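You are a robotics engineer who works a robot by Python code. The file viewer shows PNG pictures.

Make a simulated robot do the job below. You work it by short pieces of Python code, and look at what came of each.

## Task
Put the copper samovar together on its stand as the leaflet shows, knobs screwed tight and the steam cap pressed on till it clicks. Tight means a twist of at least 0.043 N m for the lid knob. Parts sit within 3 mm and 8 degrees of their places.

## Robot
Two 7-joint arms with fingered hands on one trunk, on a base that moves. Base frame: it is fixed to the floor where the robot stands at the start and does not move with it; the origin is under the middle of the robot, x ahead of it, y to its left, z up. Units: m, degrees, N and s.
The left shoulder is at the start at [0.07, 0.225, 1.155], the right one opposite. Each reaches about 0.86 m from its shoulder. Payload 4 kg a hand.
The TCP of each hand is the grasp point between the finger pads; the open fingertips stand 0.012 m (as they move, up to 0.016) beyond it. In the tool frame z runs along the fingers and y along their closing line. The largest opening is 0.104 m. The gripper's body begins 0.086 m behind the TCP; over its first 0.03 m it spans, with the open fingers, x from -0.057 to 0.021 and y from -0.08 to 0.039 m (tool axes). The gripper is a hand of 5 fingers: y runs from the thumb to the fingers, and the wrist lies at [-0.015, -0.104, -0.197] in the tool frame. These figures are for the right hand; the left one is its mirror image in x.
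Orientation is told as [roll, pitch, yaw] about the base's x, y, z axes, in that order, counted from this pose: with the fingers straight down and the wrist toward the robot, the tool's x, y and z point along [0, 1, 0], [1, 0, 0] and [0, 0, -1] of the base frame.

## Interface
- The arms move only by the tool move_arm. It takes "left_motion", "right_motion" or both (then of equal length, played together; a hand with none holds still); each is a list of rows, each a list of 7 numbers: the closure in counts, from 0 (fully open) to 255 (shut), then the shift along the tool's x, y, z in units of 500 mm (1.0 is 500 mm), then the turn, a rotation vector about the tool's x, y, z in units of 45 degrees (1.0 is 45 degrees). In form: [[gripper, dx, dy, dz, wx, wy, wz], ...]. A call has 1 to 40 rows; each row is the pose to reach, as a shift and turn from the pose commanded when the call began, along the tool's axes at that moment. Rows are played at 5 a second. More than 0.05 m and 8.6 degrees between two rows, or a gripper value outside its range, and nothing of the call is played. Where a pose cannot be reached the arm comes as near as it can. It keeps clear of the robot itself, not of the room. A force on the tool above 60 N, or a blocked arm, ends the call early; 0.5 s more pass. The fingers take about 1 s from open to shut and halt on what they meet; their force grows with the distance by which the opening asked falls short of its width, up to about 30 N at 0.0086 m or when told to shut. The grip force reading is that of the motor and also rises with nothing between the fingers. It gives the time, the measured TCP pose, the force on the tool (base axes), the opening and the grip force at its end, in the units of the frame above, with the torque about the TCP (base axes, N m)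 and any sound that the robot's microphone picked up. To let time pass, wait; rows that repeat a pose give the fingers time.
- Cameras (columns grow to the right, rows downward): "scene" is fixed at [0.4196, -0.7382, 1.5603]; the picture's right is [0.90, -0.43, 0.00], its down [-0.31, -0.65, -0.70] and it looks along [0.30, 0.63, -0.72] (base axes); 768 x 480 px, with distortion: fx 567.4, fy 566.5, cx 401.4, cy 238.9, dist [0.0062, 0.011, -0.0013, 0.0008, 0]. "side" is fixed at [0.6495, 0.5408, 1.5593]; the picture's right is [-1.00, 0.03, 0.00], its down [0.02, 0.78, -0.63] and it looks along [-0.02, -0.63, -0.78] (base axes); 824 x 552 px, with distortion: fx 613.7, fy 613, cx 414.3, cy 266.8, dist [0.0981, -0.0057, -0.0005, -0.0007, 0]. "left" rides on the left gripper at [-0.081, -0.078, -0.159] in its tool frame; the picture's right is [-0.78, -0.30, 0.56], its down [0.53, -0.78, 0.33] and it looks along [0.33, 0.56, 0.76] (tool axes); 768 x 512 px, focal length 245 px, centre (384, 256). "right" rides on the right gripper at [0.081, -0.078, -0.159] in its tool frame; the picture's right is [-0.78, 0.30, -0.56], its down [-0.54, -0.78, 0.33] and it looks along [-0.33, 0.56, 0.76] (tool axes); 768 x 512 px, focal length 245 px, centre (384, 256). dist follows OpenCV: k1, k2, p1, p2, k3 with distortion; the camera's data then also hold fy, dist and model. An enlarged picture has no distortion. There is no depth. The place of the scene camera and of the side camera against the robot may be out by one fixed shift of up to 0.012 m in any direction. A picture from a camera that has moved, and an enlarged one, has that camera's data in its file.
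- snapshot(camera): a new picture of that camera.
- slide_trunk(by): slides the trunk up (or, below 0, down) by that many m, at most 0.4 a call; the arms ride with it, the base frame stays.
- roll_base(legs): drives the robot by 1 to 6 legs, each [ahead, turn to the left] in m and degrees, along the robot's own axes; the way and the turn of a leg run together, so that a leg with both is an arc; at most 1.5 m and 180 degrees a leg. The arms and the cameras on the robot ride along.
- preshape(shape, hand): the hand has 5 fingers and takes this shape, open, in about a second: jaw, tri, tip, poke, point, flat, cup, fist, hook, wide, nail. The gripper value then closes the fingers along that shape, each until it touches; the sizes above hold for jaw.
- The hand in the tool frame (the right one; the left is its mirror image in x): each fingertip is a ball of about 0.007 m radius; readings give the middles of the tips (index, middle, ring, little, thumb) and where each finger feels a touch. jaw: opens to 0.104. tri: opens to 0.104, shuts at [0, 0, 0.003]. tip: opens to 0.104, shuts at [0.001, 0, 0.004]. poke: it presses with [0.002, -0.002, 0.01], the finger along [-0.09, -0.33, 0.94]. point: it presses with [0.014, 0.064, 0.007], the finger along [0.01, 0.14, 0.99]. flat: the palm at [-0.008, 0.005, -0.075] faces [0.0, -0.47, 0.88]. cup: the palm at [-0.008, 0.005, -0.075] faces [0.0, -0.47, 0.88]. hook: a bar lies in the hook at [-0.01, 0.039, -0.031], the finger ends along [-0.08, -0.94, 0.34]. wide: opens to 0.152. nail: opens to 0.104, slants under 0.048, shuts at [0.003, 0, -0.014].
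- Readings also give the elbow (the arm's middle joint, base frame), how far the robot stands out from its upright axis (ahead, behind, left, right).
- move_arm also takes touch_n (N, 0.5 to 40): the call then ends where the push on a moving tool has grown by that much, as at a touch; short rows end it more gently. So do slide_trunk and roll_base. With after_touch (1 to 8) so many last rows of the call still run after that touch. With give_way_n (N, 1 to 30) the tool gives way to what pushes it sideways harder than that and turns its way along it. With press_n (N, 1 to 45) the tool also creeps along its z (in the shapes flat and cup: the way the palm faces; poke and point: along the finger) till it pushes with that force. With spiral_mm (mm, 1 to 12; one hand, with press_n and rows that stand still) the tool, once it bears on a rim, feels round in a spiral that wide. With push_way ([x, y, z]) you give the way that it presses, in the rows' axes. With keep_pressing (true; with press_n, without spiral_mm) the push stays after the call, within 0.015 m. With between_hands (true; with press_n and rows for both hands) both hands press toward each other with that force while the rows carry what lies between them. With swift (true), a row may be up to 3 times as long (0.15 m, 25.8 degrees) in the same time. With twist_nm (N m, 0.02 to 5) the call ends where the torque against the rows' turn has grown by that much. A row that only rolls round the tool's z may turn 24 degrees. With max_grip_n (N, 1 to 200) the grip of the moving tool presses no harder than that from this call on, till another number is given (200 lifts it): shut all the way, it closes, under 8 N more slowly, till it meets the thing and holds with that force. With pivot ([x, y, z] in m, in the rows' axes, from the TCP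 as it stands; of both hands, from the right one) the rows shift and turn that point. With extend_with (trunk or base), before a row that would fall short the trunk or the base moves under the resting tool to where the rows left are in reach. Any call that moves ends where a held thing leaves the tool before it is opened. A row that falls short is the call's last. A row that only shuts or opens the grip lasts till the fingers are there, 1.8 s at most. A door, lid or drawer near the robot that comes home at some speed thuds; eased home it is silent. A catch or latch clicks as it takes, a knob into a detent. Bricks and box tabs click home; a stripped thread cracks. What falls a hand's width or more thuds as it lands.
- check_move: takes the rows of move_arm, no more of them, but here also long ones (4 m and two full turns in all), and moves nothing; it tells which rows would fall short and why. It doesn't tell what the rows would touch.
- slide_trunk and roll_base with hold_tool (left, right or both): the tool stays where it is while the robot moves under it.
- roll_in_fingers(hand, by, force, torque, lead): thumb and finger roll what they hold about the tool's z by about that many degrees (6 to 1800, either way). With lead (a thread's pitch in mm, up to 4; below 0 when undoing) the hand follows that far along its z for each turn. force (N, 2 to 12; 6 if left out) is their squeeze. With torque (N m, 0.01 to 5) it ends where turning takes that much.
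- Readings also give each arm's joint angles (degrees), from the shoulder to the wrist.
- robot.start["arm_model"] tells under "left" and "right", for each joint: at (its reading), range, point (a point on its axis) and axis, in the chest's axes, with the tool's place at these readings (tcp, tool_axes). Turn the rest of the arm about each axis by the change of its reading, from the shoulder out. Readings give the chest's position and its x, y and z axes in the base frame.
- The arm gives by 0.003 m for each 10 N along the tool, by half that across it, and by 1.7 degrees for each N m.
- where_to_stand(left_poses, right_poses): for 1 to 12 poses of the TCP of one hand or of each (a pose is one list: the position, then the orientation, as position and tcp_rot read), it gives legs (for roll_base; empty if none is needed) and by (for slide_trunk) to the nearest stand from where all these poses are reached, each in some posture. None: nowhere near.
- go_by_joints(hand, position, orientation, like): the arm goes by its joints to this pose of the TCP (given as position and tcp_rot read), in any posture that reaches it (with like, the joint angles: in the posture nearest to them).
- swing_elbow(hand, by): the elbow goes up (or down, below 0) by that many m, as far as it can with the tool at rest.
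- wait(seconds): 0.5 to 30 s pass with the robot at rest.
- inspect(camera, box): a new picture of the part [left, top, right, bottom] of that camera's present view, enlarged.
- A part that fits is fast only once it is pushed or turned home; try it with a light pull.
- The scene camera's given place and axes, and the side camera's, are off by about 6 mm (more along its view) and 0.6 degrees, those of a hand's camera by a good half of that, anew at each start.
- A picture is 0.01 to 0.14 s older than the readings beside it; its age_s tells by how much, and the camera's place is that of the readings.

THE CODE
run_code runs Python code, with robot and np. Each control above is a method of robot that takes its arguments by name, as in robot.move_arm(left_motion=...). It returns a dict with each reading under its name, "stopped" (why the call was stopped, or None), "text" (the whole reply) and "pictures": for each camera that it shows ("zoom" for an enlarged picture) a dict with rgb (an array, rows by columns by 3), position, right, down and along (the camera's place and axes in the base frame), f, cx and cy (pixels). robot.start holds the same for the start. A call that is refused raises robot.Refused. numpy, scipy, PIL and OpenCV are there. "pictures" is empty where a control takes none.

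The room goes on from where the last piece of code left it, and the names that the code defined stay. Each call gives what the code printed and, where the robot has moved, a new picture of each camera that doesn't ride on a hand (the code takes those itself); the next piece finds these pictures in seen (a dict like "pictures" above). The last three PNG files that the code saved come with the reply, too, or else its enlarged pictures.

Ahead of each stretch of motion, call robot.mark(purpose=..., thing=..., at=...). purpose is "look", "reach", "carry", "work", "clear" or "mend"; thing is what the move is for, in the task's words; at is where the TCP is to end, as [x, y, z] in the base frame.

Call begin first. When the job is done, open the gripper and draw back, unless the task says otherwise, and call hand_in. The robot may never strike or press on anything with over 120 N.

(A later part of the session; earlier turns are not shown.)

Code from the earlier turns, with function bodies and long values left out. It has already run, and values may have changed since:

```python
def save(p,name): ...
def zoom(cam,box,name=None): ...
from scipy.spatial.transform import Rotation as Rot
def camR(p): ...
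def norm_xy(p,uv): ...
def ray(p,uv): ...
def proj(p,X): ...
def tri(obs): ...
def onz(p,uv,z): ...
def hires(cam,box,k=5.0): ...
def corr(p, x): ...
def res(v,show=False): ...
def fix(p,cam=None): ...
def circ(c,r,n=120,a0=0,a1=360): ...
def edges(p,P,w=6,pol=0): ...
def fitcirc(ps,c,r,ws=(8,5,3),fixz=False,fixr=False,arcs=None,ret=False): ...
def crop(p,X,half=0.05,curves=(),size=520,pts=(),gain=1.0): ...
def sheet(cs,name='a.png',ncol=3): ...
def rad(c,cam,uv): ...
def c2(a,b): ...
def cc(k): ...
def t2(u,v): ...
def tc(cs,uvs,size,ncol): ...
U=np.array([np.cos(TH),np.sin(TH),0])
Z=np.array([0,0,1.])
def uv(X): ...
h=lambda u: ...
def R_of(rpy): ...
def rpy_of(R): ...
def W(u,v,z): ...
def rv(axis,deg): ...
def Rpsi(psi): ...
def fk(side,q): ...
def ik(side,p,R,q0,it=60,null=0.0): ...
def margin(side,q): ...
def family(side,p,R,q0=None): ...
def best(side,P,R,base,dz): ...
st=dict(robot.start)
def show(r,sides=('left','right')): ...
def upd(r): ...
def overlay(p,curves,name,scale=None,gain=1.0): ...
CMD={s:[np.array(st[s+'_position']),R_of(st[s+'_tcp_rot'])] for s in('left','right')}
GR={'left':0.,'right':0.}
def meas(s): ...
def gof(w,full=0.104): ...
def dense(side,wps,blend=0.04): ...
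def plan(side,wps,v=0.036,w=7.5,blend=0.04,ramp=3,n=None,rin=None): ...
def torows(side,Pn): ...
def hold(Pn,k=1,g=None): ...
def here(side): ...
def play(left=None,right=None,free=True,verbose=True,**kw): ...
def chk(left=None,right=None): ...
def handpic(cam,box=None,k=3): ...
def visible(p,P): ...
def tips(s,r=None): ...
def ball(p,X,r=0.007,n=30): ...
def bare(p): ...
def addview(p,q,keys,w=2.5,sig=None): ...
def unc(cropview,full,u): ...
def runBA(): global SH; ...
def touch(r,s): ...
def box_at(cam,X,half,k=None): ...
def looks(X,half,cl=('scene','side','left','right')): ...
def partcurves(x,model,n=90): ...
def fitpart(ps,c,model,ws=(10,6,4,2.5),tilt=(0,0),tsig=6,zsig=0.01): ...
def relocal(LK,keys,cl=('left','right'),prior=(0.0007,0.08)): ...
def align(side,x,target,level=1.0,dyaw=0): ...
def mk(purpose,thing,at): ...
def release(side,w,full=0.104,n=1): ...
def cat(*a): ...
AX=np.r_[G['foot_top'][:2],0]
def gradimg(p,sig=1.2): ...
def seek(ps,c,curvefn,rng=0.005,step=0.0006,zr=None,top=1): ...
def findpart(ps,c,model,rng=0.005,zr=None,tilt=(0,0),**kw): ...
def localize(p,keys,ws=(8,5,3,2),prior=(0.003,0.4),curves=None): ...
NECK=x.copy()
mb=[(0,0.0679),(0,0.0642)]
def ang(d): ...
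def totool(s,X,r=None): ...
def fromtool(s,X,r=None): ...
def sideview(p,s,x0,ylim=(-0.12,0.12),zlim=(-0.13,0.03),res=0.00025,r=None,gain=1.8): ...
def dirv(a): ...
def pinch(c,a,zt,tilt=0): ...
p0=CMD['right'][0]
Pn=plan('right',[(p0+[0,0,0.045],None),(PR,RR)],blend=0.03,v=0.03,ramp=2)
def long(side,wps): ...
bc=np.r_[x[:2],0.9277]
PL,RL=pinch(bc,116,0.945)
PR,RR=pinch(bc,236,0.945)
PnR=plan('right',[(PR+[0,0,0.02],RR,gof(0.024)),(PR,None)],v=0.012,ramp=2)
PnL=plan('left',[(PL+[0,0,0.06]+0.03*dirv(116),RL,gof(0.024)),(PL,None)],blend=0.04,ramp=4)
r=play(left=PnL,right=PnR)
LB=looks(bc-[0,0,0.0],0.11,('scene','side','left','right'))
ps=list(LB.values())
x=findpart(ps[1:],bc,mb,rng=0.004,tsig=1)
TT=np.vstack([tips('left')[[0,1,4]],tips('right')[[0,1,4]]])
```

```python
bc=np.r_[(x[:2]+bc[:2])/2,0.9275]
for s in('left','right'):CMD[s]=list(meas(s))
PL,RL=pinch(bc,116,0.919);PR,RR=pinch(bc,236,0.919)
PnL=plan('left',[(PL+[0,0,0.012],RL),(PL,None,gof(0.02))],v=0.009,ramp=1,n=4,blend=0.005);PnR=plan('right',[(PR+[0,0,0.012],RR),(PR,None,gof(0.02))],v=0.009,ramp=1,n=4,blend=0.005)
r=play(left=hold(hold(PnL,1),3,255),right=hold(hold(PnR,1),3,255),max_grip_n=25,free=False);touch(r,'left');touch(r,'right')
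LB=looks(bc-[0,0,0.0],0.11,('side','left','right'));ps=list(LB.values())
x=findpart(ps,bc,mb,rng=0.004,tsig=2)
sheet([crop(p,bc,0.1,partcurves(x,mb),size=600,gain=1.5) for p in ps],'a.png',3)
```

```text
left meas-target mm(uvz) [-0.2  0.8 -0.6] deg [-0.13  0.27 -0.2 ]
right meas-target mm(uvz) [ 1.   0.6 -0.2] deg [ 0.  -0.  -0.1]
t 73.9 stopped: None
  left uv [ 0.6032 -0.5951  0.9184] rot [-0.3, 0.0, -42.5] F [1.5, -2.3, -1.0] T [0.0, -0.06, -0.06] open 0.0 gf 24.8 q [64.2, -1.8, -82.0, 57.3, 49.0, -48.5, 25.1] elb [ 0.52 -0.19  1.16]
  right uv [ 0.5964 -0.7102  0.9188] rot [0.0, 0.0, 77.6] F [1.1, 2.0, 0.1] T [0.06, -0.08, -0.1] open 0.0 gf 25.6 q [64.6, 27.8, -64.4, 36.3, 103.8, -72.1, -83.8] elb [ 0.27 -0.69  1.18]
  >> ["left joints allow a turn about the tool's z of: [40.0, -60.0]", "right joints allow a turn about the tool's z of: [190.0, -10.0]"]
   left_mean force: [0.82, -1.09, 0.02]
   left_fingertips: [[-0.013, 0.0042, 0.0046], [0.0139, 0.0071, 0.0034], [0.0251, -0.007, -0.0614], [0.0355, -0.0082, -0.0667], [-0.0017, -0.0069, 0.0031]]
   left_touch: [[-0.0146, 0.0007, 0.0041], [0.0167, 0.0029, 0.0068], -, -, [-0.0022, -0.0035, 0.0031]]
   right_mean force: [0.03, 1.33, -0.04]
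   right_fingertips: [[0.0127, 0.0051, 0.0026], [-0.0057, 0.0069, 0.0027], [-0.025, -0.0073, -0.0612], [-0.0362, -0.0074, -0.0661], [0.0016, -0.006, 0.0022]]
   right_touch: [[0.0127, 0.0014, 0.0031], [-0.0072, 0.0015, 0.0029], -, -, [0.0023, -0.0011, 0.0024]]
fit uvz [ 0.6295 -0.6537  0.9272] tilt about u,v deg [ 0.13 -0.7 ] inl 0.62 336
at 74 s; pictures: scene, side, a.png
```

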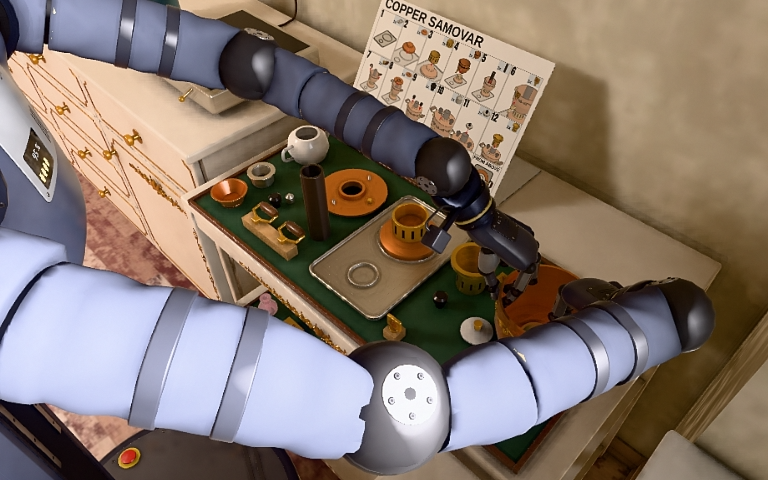

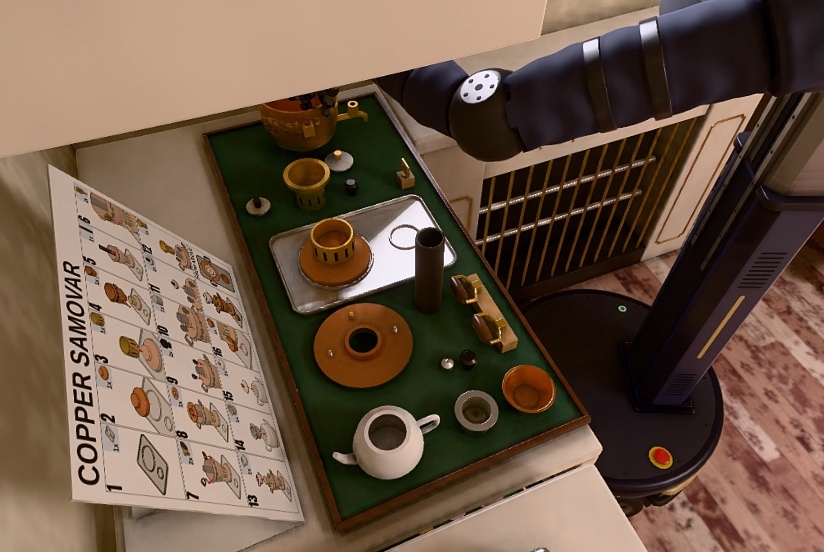

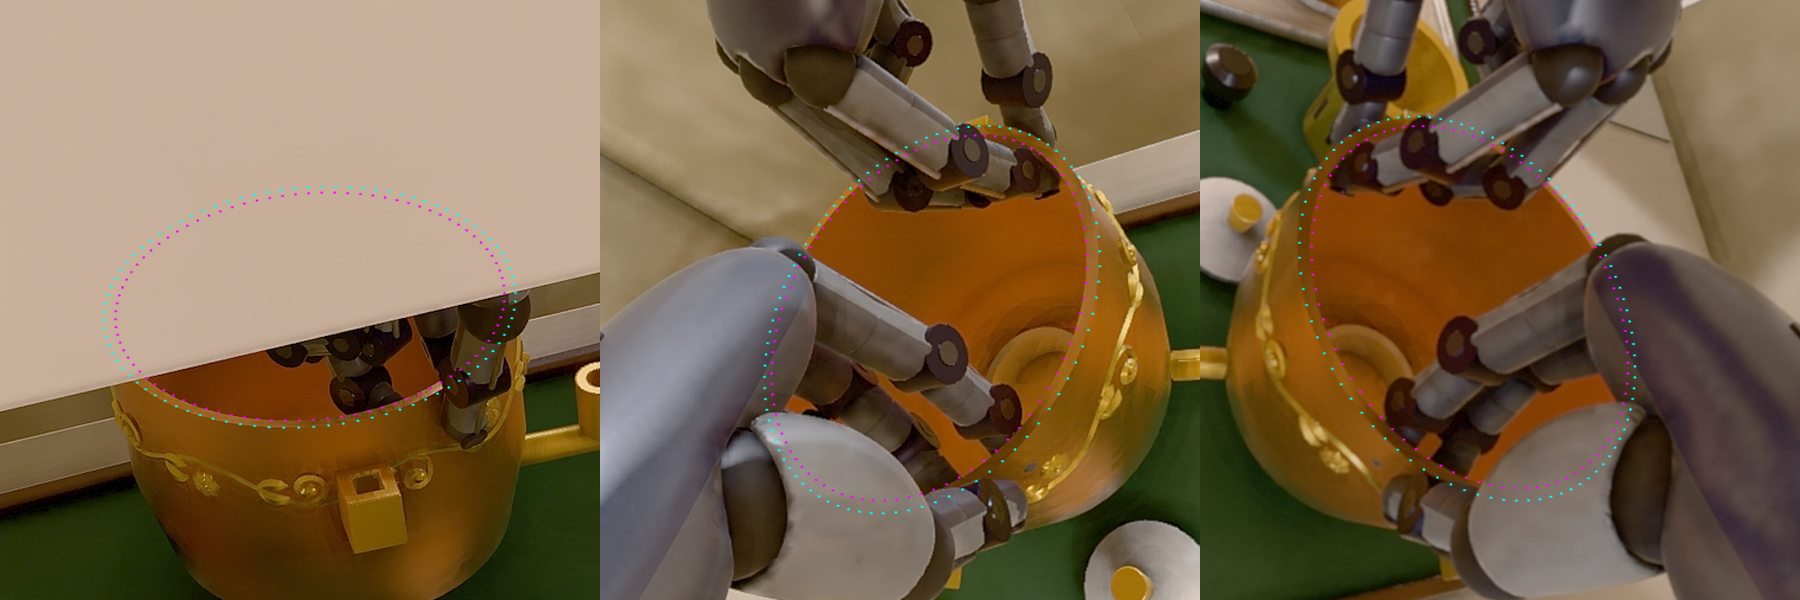

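```python
def plan2(c,wps,**kw):
    CMD['obj']=[np.array(c,float),np.eye(3)];GR['obj']=0
    Pn=plan('obj',wps,**kw);out={}
    for s in('left','right'):
        p,R=CMD[s];rows=[]
        for q in Pn:
            Q=Rot.from_rotvec(q[3:6]).as_matrix();rows.append(np.r_[q[:3]+Q@(p-c),Rot.from_matrix(R.T@Q@R).as_rotvec(),GR[s]])
        out[s]=np.array(rows)
    return out
bc=x[:3].copy()
mk('carry','body',pinch(AX,240,0.975)[0])
pl=plan2(bc,[(bc+[0,0,0.022],None)],v=0.012,ramp=1,rin=2)
r=play(**pl,free=False);touch(r,'left');touch(r,'right')
LB=looks(bc-[0,0,0.0],0.11,('side','left','right'));ps=list(LB.values())
x=findpart(ps,bc+[0,0,0.021],mb,rng=0.005,tsig=3)
sheet([crop(p,bc,0.1,partcurves(x,mb),size=600,gain=1.5) for p in ps],'a.png',3)
```

```text
left meas-target mm(uvz) [-0.4  1.3 -2.4] deg [-0.04  0.31 -0.1 ]
right meas-target mm(uvz) [-1.1  1.6 -2.3] deg [-0.05  0.28 -0.2 ]
t 75.1 stopped: None
  left uv [ 0.603  -0.5946  0.9386] rot [-0.3, 0.1, -42.4] F [0.0, -0.4, -3.7] T [-0.04, 0.07, 0.0] open 0.0 gf 24.8 q [65.7, -0.8, -81.0, 60.1, 49.6, -51.2, 25.7] elb [ 0.52 -0.19  1.17]
  right uv [ 0.5943 -0.7092  0.9387] rot [0.2, 0.2, 77.5] F [-0.8, 1.1, -4.1] T [0.03, 0.08, 0.01] open 0.0 gf 24.9 q [65.5, 29.9, -64.1, 40.7, 103.2, -73.3, -80.3] elb [ 0.26 -0.7   1.19]
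  >> ["left joints allow a turn about the tool's z of: [50.0, -60.0]", "right joints allow a turn about the tool's z of: [190.0, -10.0]"]
   left_fingertips: [[-0.0051, 0.0059, 0.0038], [0.0068, 0.0075, 0.0029], [0.0244, -0.0046, -0.0661], [0.037, -0.0057, -0.071], [0.0005, -0.0047, 0.002]]
   left_touch: [[-0.0039, 0.0021, 0.0039], [0.0054, 0.0037, 0.0031], -, -, [0.0, -0.0009, 0.0018]]
   right_fingertips: [[0.0072, 0.006, 0.0036], [-0.0057, 0.0069, 0.0027], [-0.0248, -0.0057, -0.0646], [-0.0363, -0.0056, -0.0708], [0.0012, -0.0045, 0.0019]]
   right_touch: [[0.006, 0.0024, 0.0028], [-0.0058, 0.0016, 0.0029], -, -, [0.0015, -0.0006, 0.0032]]
fit uvz [ 0.6319 -0.6531  0.9529] tilt about u,v deg [-0.43  0.07] inl 0.45 283
at 75 s; pictures: scene, side, a.png
```

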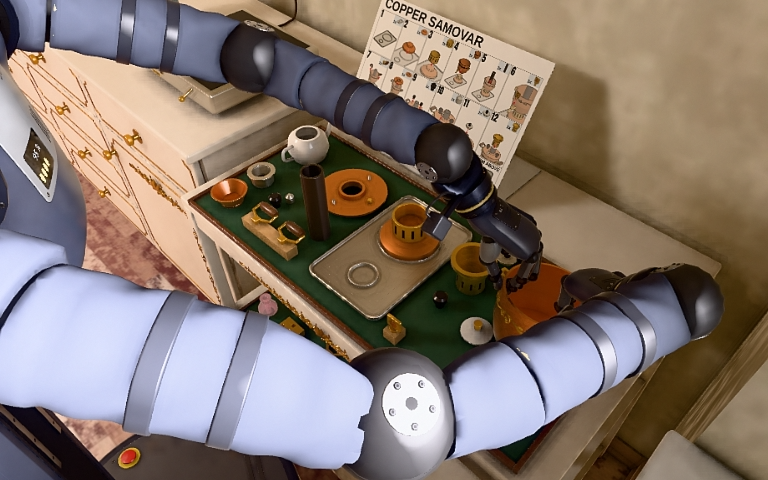

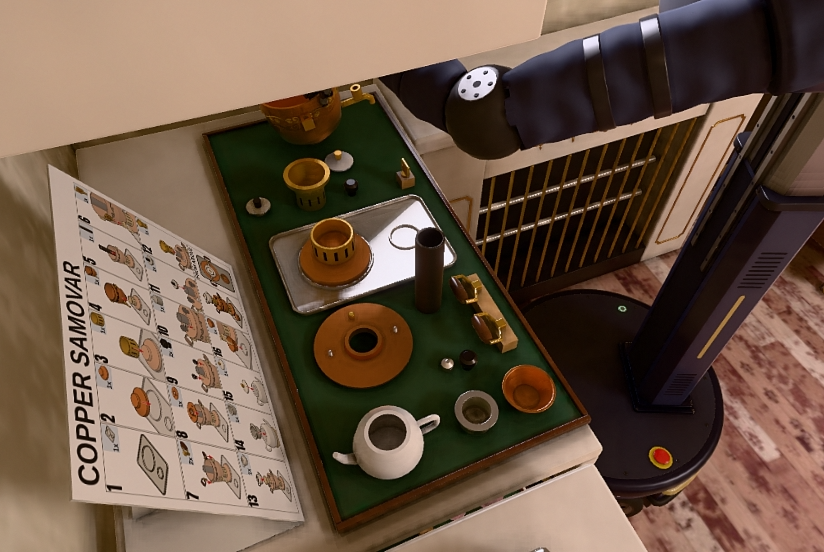

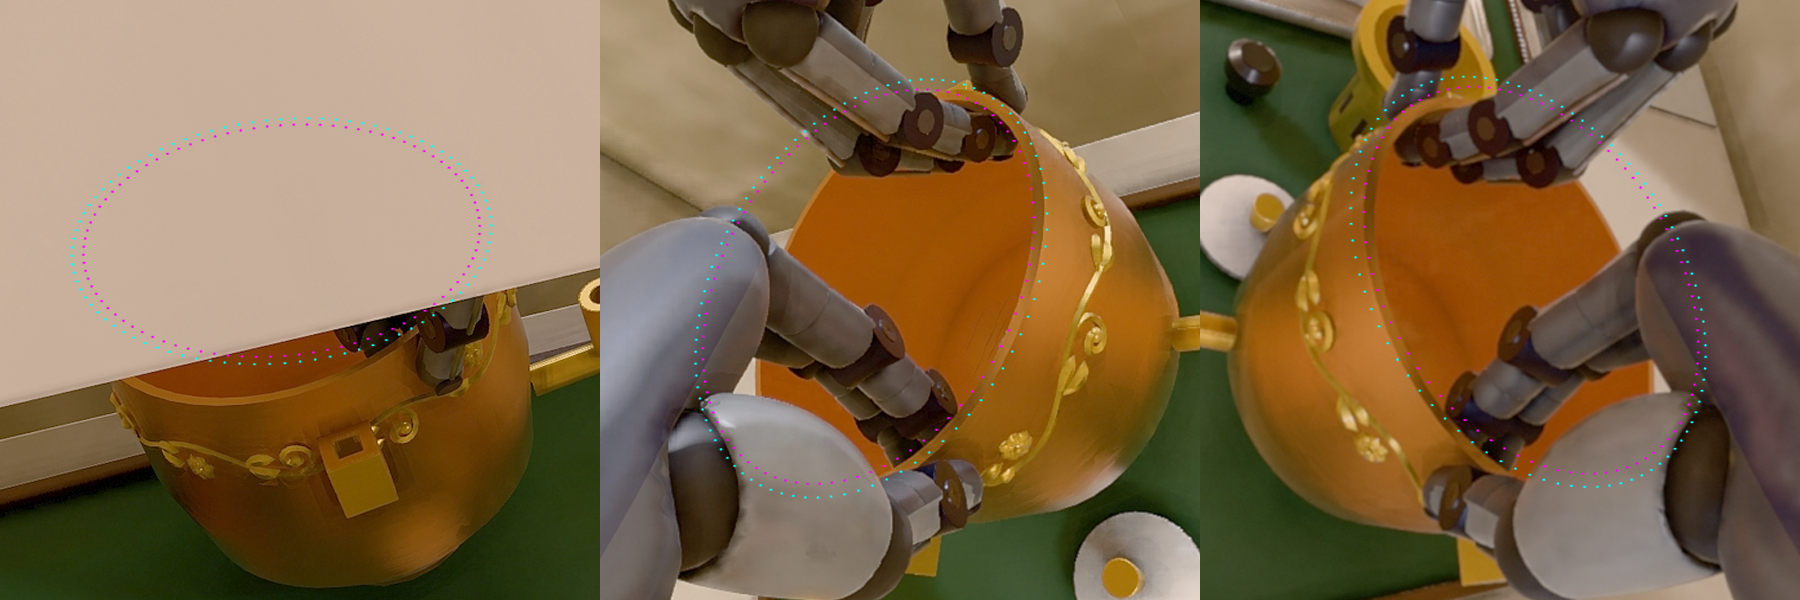

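```python
chord=(meas('left')[0]+meas('right')[0])/2;ax=meas('left')[0]-meas('right')[0];ax/=np.linalg.norm(ax)
bestx=None
for a in(12,15,18,21):
    Q=rv(ax,a);c=chord+Q@(bc+[0,0,0.02]-chord)
    xx=findpart(ps,c,mb,rng=0.004,tilt=np.radians(a)*ax[:2],tsig=5);print(a)
    if a==15:x=xx
sheet([crop(p,bc,0.11,partcurves(x,mb+[(-0.1187,0.027)]),size=600,gain=1.5) for p in ps],'a.png',3)
b0=np.array(st['chest position']);hd=st['robot x, y, heading'][2]
for aL in(63,66,70):
  for roll in(15,25,35):
    o=[]
    for c,zt,da in((bc-0.028*U,0.92,0),(bc,1.01,0),(AX,0.975,4)):
        P,R=pinch(c,aL+da,zt);R=R@rv([0,1,0],roll);m,q,el=best('left',P,R,(b0[0],b0[1],hd),0.147);o.append((round(m),None if el is None else uv(el).round(2),uv(P+R@[0.015,-0.104,-0.197]).round(2)))
    print(aL,roll,o)
```

```text
fit uvz [ 0.6326 -0.6559  0.9406] tilt about u,v deg [ 1.33 12.4 ] inl 0.62 334
12
fit uvz [ 0.6324 -0.6561  0.9405] tilt about u,v deg [ 1.14 12.54] inl 0.67 327
15
fit uvz [ 0.6276 -0.655   0.9403] tilt about u,v deg [ 1.63 17.79] inl 0.48 285
18
fit uvz [ 0.6268 -0.6524  0.9311] tilt about u,v deg [ 2.2  21.81] inl 0.51 283
21
63 15 [(18, array([ 0.52, -0.21,  1.2 ]), array([ 0.65, -0.49,  1.11])), (20, array([ 0.54, -0.21,  1.24]), array([ 0.67, -0.49,  1.2 ])), (56, array([0.56, 0.08, 1.23]), array([ 0.7 , -0.19,  1.17]))]
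63 25 [(24, array([ 0.53, -0.18,  1.18]), array([ 0.62, -0.47,  1.1 ])), (26, array([ 0.55, -0.18,  1.25]), array([ 0.64, -0.47,  1.19])), (48, array([0.53, 0.1 , 1.18]), array([ 0.67, -0.17,  1.16]))]
63 35 [(28, array([ 0.54, -0.16,  1.17]), array([ 0.59, -0.46,  1.09])), (30, array([ 0.56, -0.15,  1.22]), array([ 0.62, -0.46,  1.18])), (42, array([0.52, 0.12, 1.19]), array([ 0.64, -0.16,  1.14]))]
66 15 [(20, array([ 0.52, -0.2 ,  1.18]), array([ 0.64, -0.48,  1.11])), (22, array([ 0.54, -0.2 ,  1.24]), array([ 0.67, -0.48,  1.2 ])), (54, array([0.53, 0.08, 1.16]), array([ 0.69, -0.19,  1.17]))]
66 25 [(25, array([ 0.53, -0.18,  1.18]), array([ 0.61, -0.47,  1.1 ])), (27, array([ 0.55, -0.17,  1.23]), array([ 0.64, -0.47,  1.19])), (46, array([0.52, 0.1 , 1.18]), array([ 0.66, -0.17,  1.16]))]
66 35 [(28, array([ 0.53, -0.16,  1.16]), array([ 0.58, -0.46,  1.09])), (30, array([ 0.56, -0.15,  1.21]), array([ 0.61, -0.46,  1.18])), (40, array([0.55, 0.11, 1.26]), array([ 0.63, -0.16,  1.14]))]
70 15 [(22, array([ 0.53, -0.19,  1.19]), array([ 0.63, -0.48,  1.11])), (23, array([ 0.55, -0.19,  1.24]), array([ 0.65, -0.48,  1.2 ])), (51, array([0.55, 0.09, 1.24]), array([ 0.68, -0.18,  1.17]))]
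70 25 [(26, array([ 0.53, -0.17,  1.18]), array([ 0.59, -0.47,  1.1 ])), (28, array([ 0.55, -0.17,  1.23]), array([ 0.62, -0.47,  1.19])), (43, array([0.54, 0.11, 1.23]), array([ 0.65, -0.18,  1.16]))]
70 35 [(28, array([ 0.53, -0.16,  1.15]), array([ 0.57, -0.46,  1.09])), (30, array([ 0.55, -0.15,  1.21]), array([ 0.59, -0.46,  1.18])), (37, array([0.54, 0.11, 1.26]), array([ 0.62, -0.17,  1.14]))]
at 75 s; pictures: a.png
```

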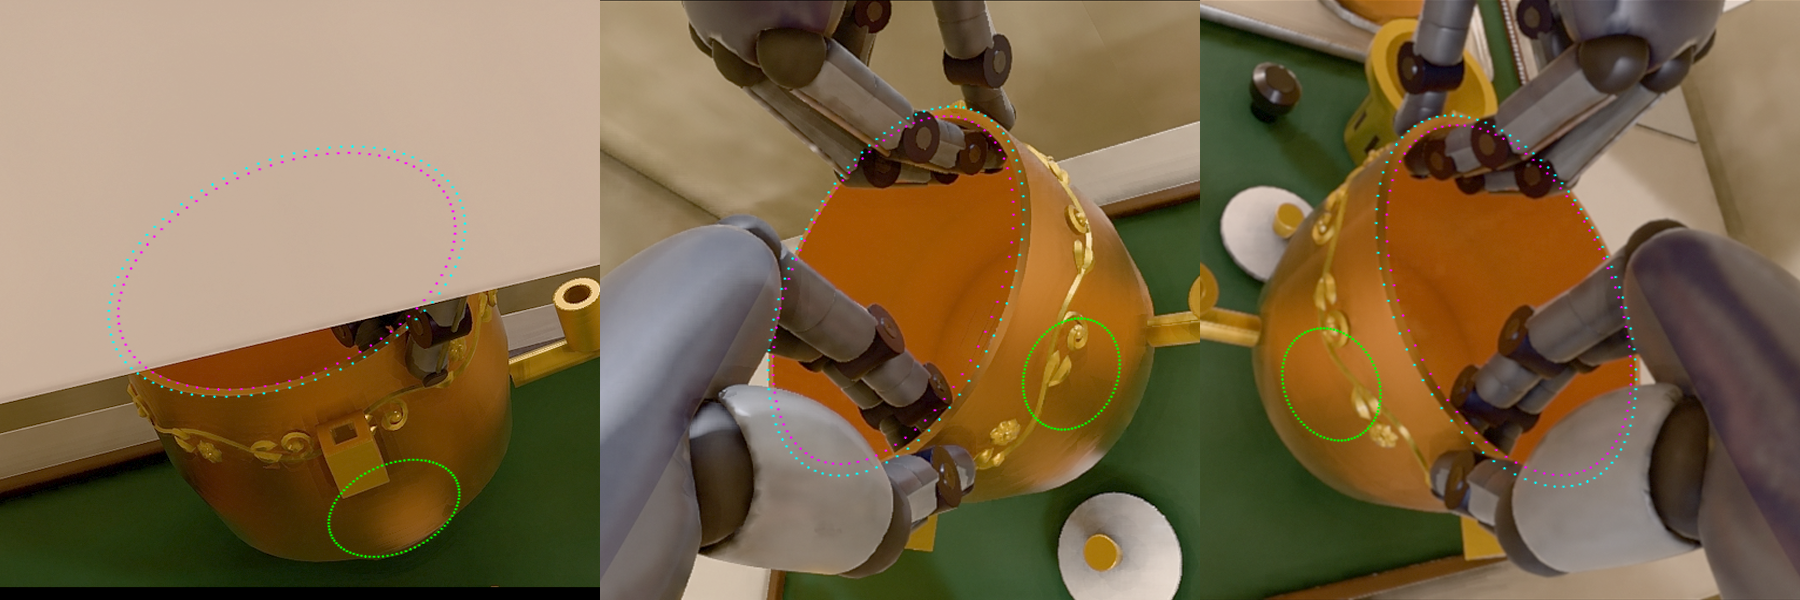

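```python
mk('mend','body',np.r_[bc[:2]-0.024*U[:2],0.92])
Qt=Rot.from_rotvec([x[3],x[4],0]).as_matrix();tdir=np.cross([x[3],x[4],0],Z);tdir/=np.linalg.norm(tdir)
piv=x[:3]+Qt@(np.array([0,0,-0.1187])+0.027*tdir);print(uv(piv))
pl=plan2(piv,[(np.r_[piv[:2],0.8105],Rot.from_rotvec([-0.3*x[3],-0.3*x[4],0]).as_matrix()),(np.r_[piv[:2],0.8075],Qt.T)],v=0.004,w=2.2,ramp=1,blend=0.003)
chk(**pl)
r=play(**pl,free=False,touch_n=9)
cexp=np.r_[(piv-0.027*tdir)[:2],0.9277]
LB=looks(cexp,0.11,('side','left','right'));ps=list(LB.values())
x=findpart(ps,cexp,mb,rng=0.006,tsig=4)
sheet([crop(p,cexp,0.1,partcurves(x,mb),size=600,gain=1.5) for p in ps],'a.png',3)
```

```text
[ 0.6329 -0.6561  0.8188]
check 8 rows: every row is in reach
left fingertips at the last pose, as now bent (base frame): [[0.756, -0.344, 0.915], [0.765, -0.336, 0.918], [0.754, -0.319, 0.988], [0.76, -0.31, 0.995], [0.751, -0.333, 0.917]]
right fingertips at the last pose, as now bent (base frame): [[0.786, -0.44, 0.915], [0.798, -0.443, 0.919], [0.8, -0.462, 0.987], [0.81, -0.465, 0.996], [0.789, -0.452, 0.917]]
left meas-target mm(uvz) [-1.   1.6 -1. ] deg [-0.01  0.23 -0.41]
right meas-target mm(uvz) [-1.   0.1 -0.3] deg [0.07 0.16 0.33]
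t 77.2 stopped: None
  left uv [ 0.5767 -0.592   0.9182] rot [10.6, -6.4, -43.3] F [0.7, -2.0, -1.2] T [-0.03, 0.0, 0.04] open 0.0 gf 24.9 q [61.7, 0.0, -86.6, 70.3, 26.2, -53.5, 41.1] elb [ 0.52 -0.18  1.15]
  right uv [ 0.5686 -0.7083  0.9194] rot [-10.9, -6.0, 78.6] F [-2.1, 2.7, -1.2] T [0.05, 0.1, 0.06] open 0.0005 gf 25.0 q [54.3, 41.9, -60.4, 61.4, 106.3, -58.9, -84.3] elb [ 0.19 -0.73  1.16]
  >> ["left joints allow a turn about the tool's z of: [70.0, -50.0]", "right joints allow a turn about the tool's z of: [40.0, -70.0]"]
fit uvz [ 0.6063 -0.6541  0.9264] tilt about u,v deg [0.43 0.42] inl 0.58 337
at 77 s; pictures: scene, side, a.png
```

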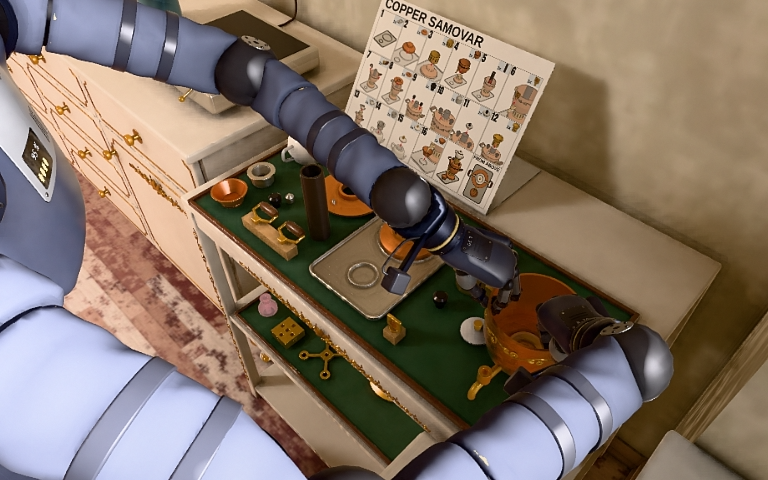

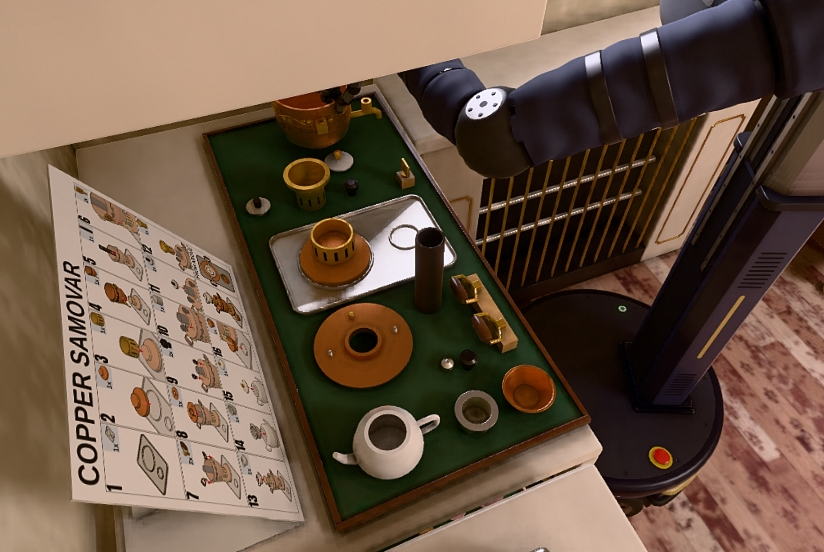

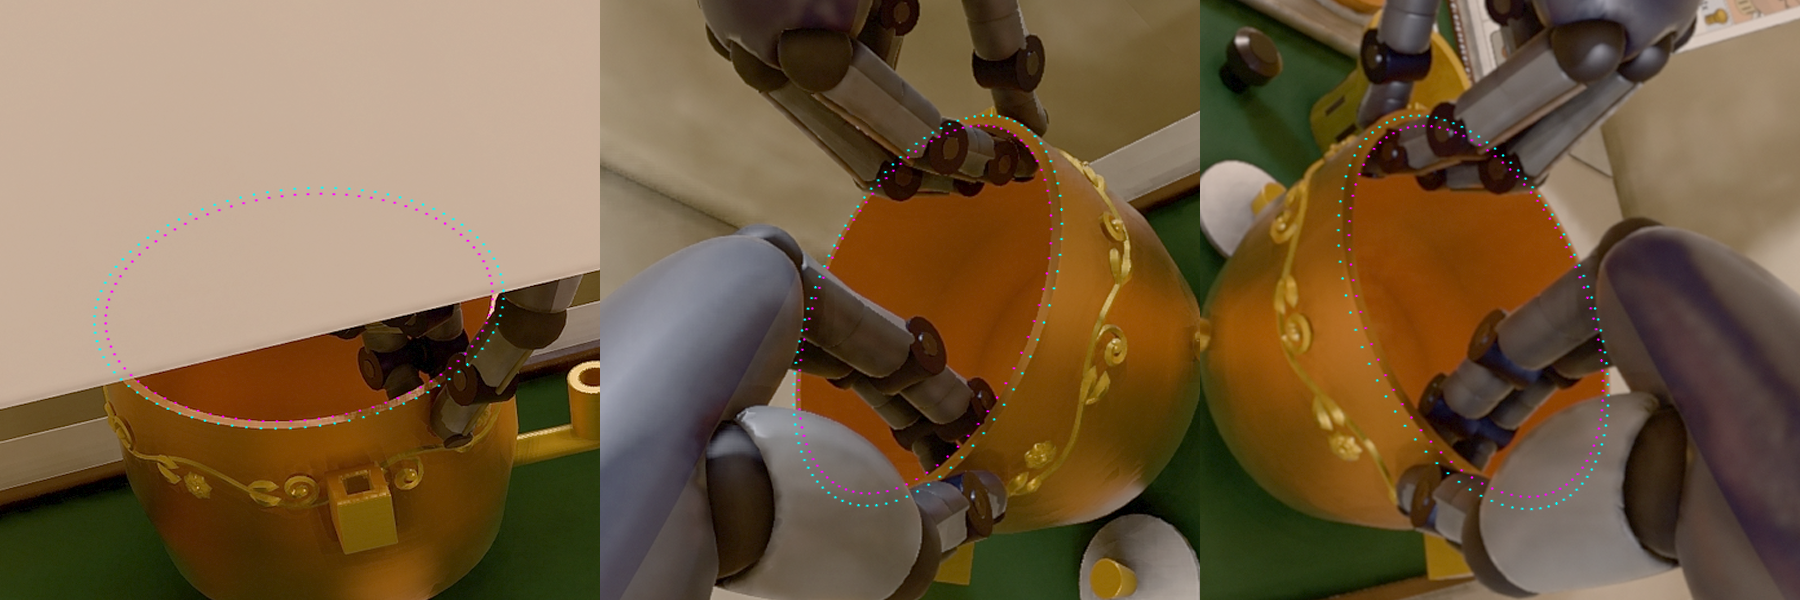

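```python
bc=np.r_[x[:2],0.9275]
def lp(a,z,roll,rr=0.0665):
    P,R=pinch(bc,a,z);return P+(rr-0.0665)*dirv(a),R@rv([0,1,0],roll)
mk('mend','body',lp(60,0.917,20)[0])
play(left=release('left',0.022),verbose=False,free=False)
CMD['left']=list(meas('left'));p0=CMD['left'][0]
Pn=plan('left',[(p0+[0,0,0.022],None),lp(95,0.943,15),lp(75,0.943,18),lp(60,0.941,20),lp(60,0.917,20)],v=0.016,w=7,blend=0.012,ramp=2,rin=1)
chk(left=Pn)
r=play(left=Pn,touch_n=None) if False else play(left=Pn)
LB=looks(bc,0.11,('side','left','right'));ps=list(LB.values())
x=findpart(ps,bc,mb,rng=0.004,tsig=2);TT=tips('left')[[0,1,4]]
print([round(float(np.linalg.norm((t-x[:3])[:2])),4) for t in TT],TT[:,2]);touch(r,'left')
sheet([crop(p,bc,0.1,partcurves(x,mb)+[np.vstack([ball(p,t) for t in TT])],size=600,gain=1.5) for p in ps],'a.png',3)
```

```text
check 12 rows: every row is in reach
left fingertips at the last pose, as now bent (base frame): [[0.804, -0.336, 0.91], [0.821, -0.339, 0.917], [0.819, -0.313, 0.98], [0.828, -0.314, 0.987], [0.818, -0.302, 0.914]]
left meas-target mm(uvz) [-1.3 -1.9 -0.7] deg [0.24 0.21 0.  ]
t 81.6 stopped: None
  left uv [ 0.6382 -0.5985  0.9163] rot [19.7, 0.1, -98.3] F [0.2, 0.1, 0.2] T [0.0, -0.04, 0.01] open 0.0234 gf 0.0 q [66.0, -4.6, -78.5, 38.9, 90.8, -44.9, -72.0] elb [ 0.51 -0.21  1.17]
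  >> ["left joints allow a turn about the tool's z of: [10.0, -20.0]"]
fit uvz [ 0.6039 -0.6519  0.9279] tilt about u,v deg [-0.35  0.48] inl 0.62 336
[0.0451, 0.0469, 0.0814] [0.9097 0.9164 0.913 ]
   left_fingertips: [[-0.009, 0.0186, 0.0038], [0.009, 0.0183, 0.0031], [0.0246, -0.0069, -0.0562], [0.036, -0.0077, -0.0623], [-0.0001, -0.0178, 0.0035]]
at 82 s; pictures: scene, side, a.png
```

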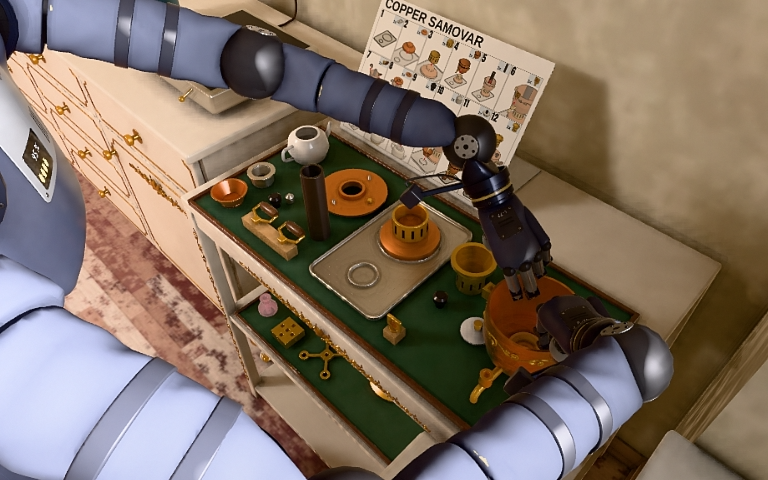

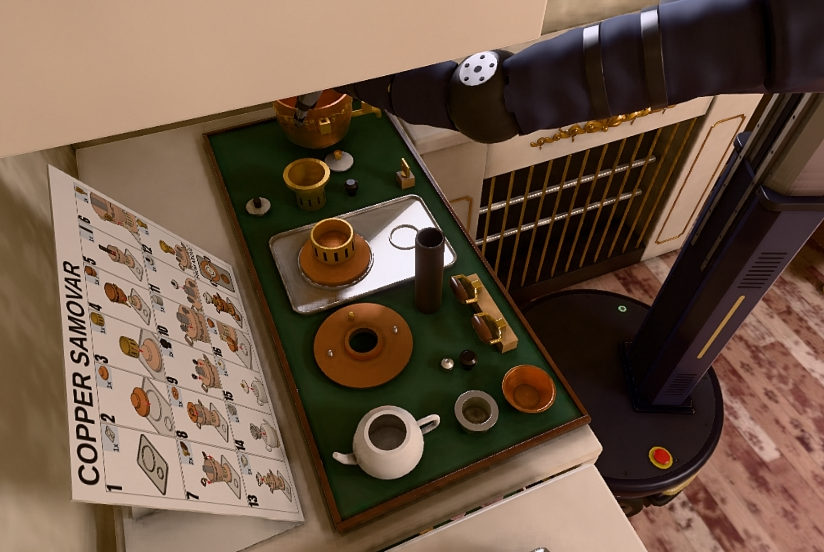

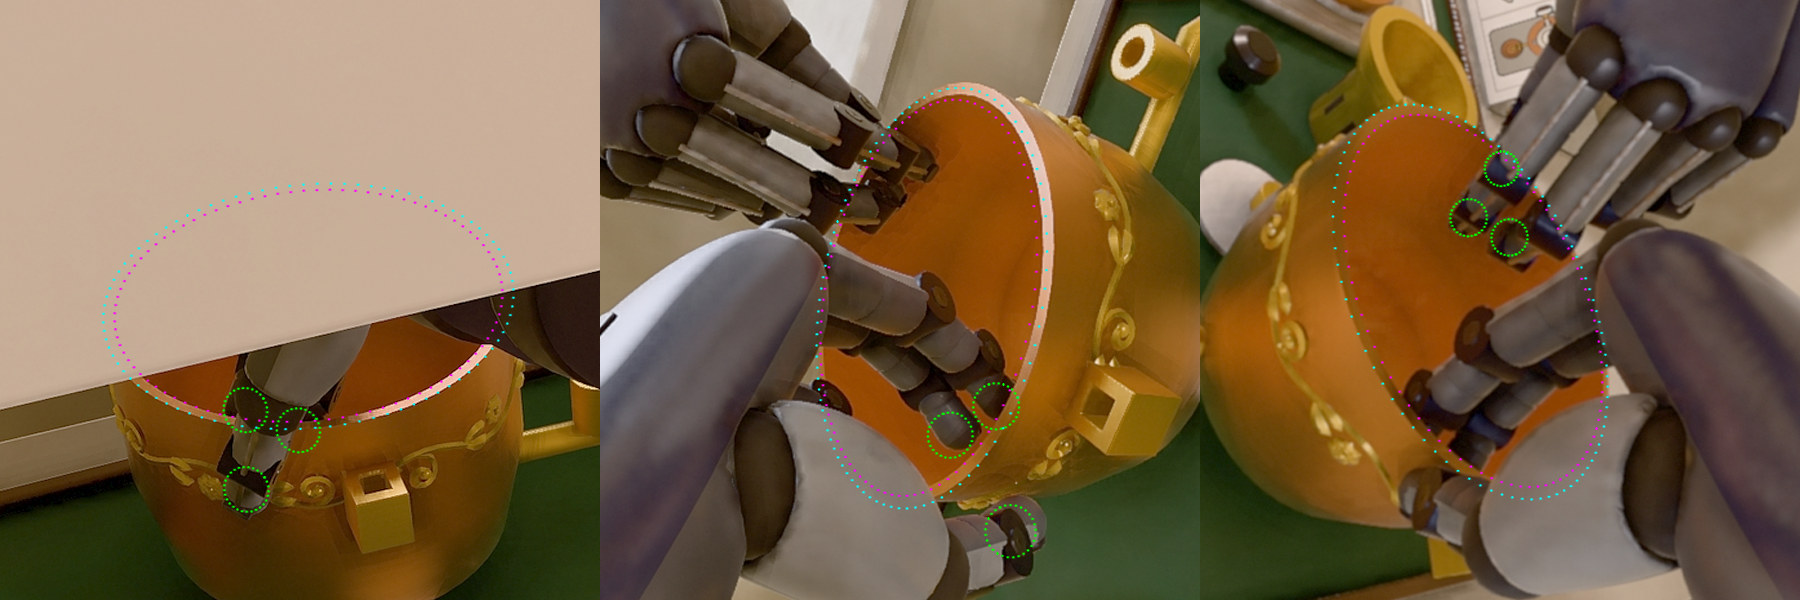

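```python
bc=np.r_[x[:2],0.9275];CMD['left']=list(meas('left'))
P,R=lp(61,0.917,20,0.067)
Pn=plan('left',[(P,R,gof(0.016))],n=1);r=play(left=hold(Pn,3,255),max_grip_n=28,free=False);touch(r,'left')
mk('carry','body',pinch(AX,240,0.975)[0])
pl=plan2(bc,[(bc+[0,0,0.024],None)],v=0.012,ramp=1,rin=2)
r=play(**pl,free=False,max_grip_n=28);touch(r,'left');touch(r,'right')
LB=looks(bc,0.125,('scene','side','left','right'));ps=list(LB.values())
x=findpart(ps,bc+[0,0,0.021],mb,rng=0.005,tsig=4)
cs=[crop(p,bc,0.125,partcurves(x,mb),size=700,gain=1.5) for p in ps];sheet(cs,'a.png',2)
```

```text
left meas-target mm(uvz) [ 0.1 -0.  -1.4] deg [-0.09  0.05 -0.1 ]
t 83.7 stopped: None
  left uv [ 0.6364 -0.5934  0.9156] rot [20.0, -0.1, -97.4] F [-0.5, -2.6, 0.8] T [-0.04, 0.03, -0.05] open 0.0003 gf 27.9 q [66.5, -2.4, -81.7, 43.1, 91.3, -42.8, -68.4] elb [ 0.52 -0.2   1.17]
  >> ["left joints allow a turn about the tool's z of: [20.0, -10.0]"]
   left_mean force: [-0.36, -2.24, 0.04]
   left_fingertips: [[-0.0082, 0.0058, 0.0038], [0.0082, 0.006, 0.0033], [0.0248, -0.0073, -0.0605], [0.0362, -0.0079, -0.0658], [-0.0007, -0.0053, 0.0018]]
   left_touch: [[-0.0104, 0.0021, 0.0042], [0.0095, 0.0018, 0.0035], -, -, [-0.0009, -0.0011, 0.0018]]
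left meas-target mm(uvz) [ 1.7  0.4 -0.8] deg [-0.  -0.  -0.1]
right meas-target mm(uvz) [ 0.   0.6 -2.6] deg [-0.06  0.14  0.22]
t 85.0 stopped: None
  left uv [ 0.6381 -0.5929  0.9402] rot [20.0, 0.0, -97.4] F [-0.3, -2.5, -3.5] T [-0.05, -0.02, -0.07] open 0.0003 gf 28.0 q [68.5, -0.8, -81.7, 46.9, 90.0, -44.4, -64.6] elb [ 0.53 -0.19  1.18]
  right uv [ 0.5696 -0.7079  0.9411] rot [-11.0, -5.9, 78.5] F [1.2, 2.5, -3.7] T [0.05, -0.01, -0.05] open 0.0002 gf 27.9 q [55.7, 43.3, -60.0, 64.2, 105.5, -60.1, -81.2] elb [ 0.18 -0.74  1.17]
  >> ["left joints allow a turn about the tool's z of: [20.0, -20.0]", "right joints allow a turn about the tool's z of: [40.0, -100.0]"]
   left_fingertips: [[-0.0077, 0.0046, 0.0035], [0.0086, 0.0068, 0.0042], [0.0255, -0.004, -0.0647], [0.037, -0.0059, -0.0708], [-0.0007, -0.0053, 0.0018]]
   left_touch: [[-0.0087, 0.001, 0.0039], [0.0085, 0.0019, 0.004], -, -, [-0.0001, -0.0003, 0.0016]]
   right_fingertips: [[0.0121, 0.0065, 0.0047], [-0.0091, 0.0052, 0.0026], [-0.0253, -0.0044, -0.0645], [-0.0363, -0.0056, -0.0708], [-0.0003, -0.005, 0.0019]]
   right_touch: [[0.0121, 0.001, 0.0029], [-0.0103, 0.0019, 0.0028], -, -, [-0.0003, -0.0004, 0.0012]]
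fit uvz [ 0.6041 -0.6517  0.9522] tilt about u,v deg [-0.81 -1.62] inl 0.62 488
at 85 s; pictures: scene, side, a.png
```

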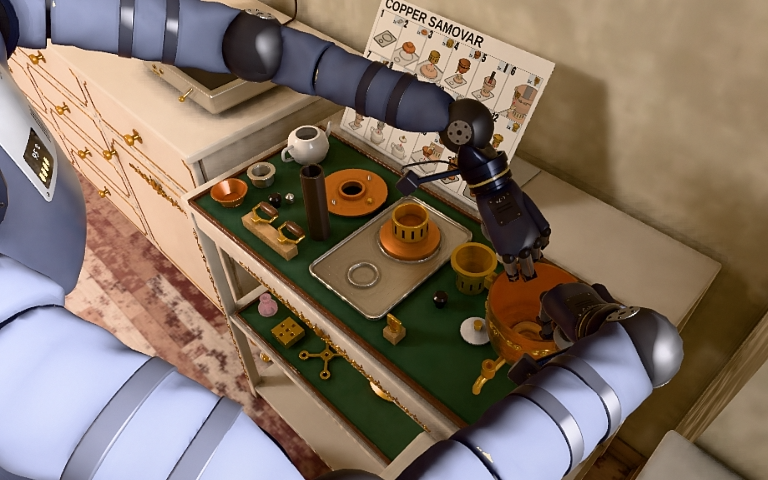

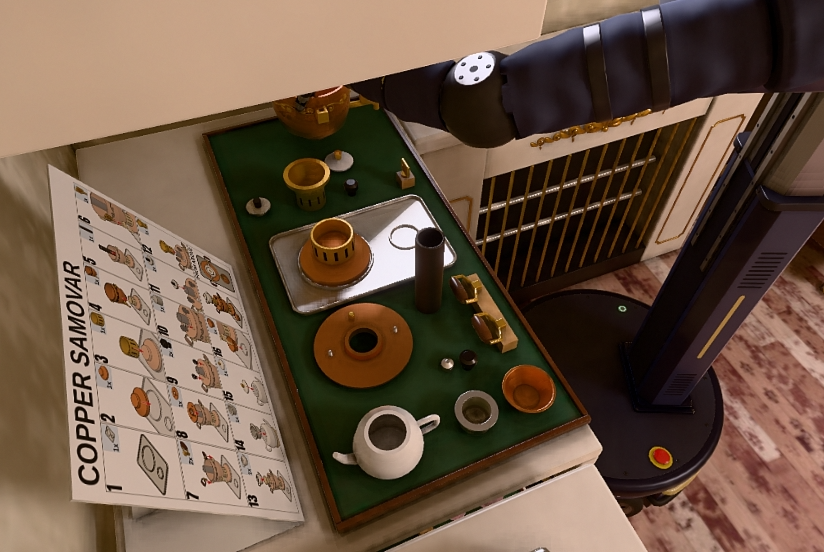

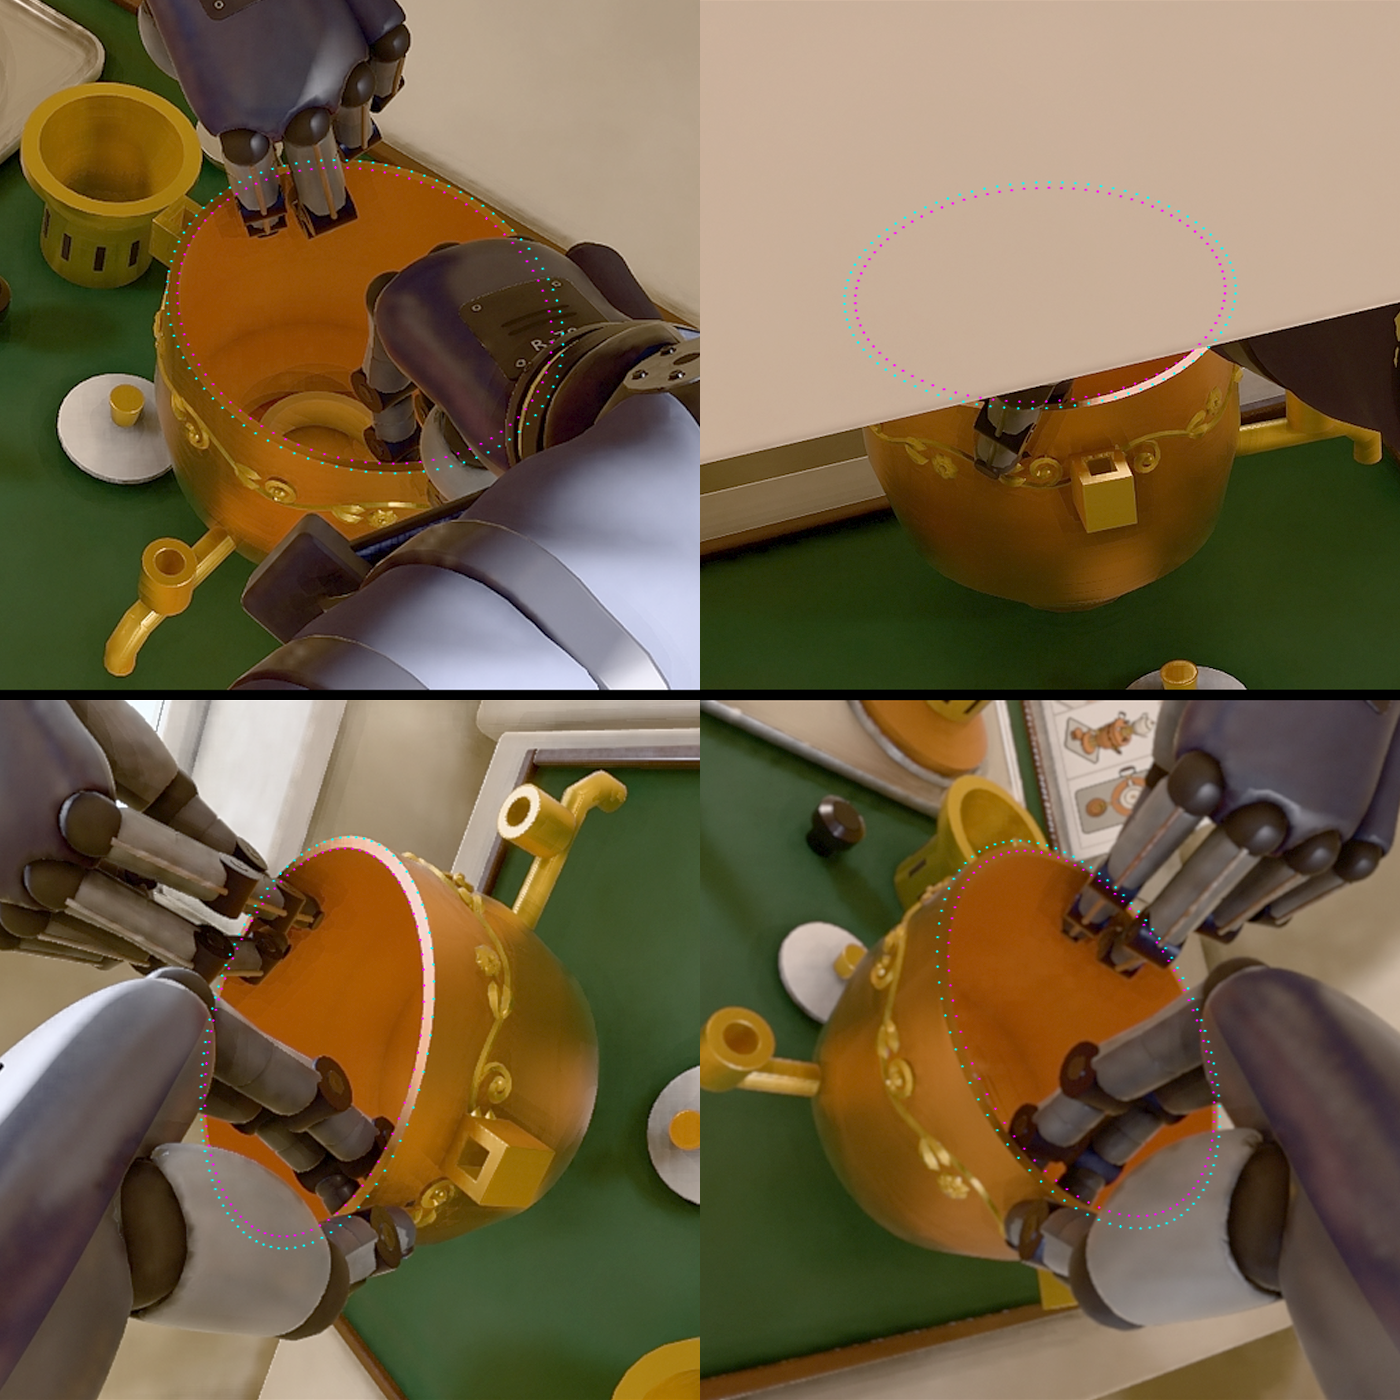

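```python
tap,e=tri([(cs[0],(168,561)),(cs[2],(520,111)),(cs[3],(38,338))])
Qt=Rot.from_rotvec([x[3],x[4],0]).as_matrix();d=Qt.T@(tap-x[:3]);yaw=(ang(d)%360)-180;print(uv(d),e,yaw)
Qg=rv(Z,0.25-yaw)@Qt.T
AX=np.r_[NECK[:2],0]
c=x[:3].copy()
pl=plan2(c,[(np.r_[c[:2],1.022],None),(AX+[0,0,1.022],Qg),(AX+[0,0,1.001],None)],v=0.028,ramp=4,blend=[0.03,0.02])
chk(**pl)
```

```text
[-0.098   0.0045 -0.0543] [0.001  0.0006 0.001 ] -2.6375263522108128
check 18 rows: every row is in reach
left fingertips at the last pose, as now bent (base frame): [[0.753, -0.023, 0.983], [0.769, -0.026, 0.988], [0.763, -0.013, 1.059], [0.773, -0.013, 1.067], [0.761, -0.014, 0.987]]
right fingertips at the last pose, as now bent (base frame): [[0.737, -0.143, 0.987], [0.757, -0.147, 0.991], [0.759, -0.164, 1.06], [0.77, -0.168, 1.067], [0.746, -0.156, 0.99]]
at 85 s; pictures: scene, side
```

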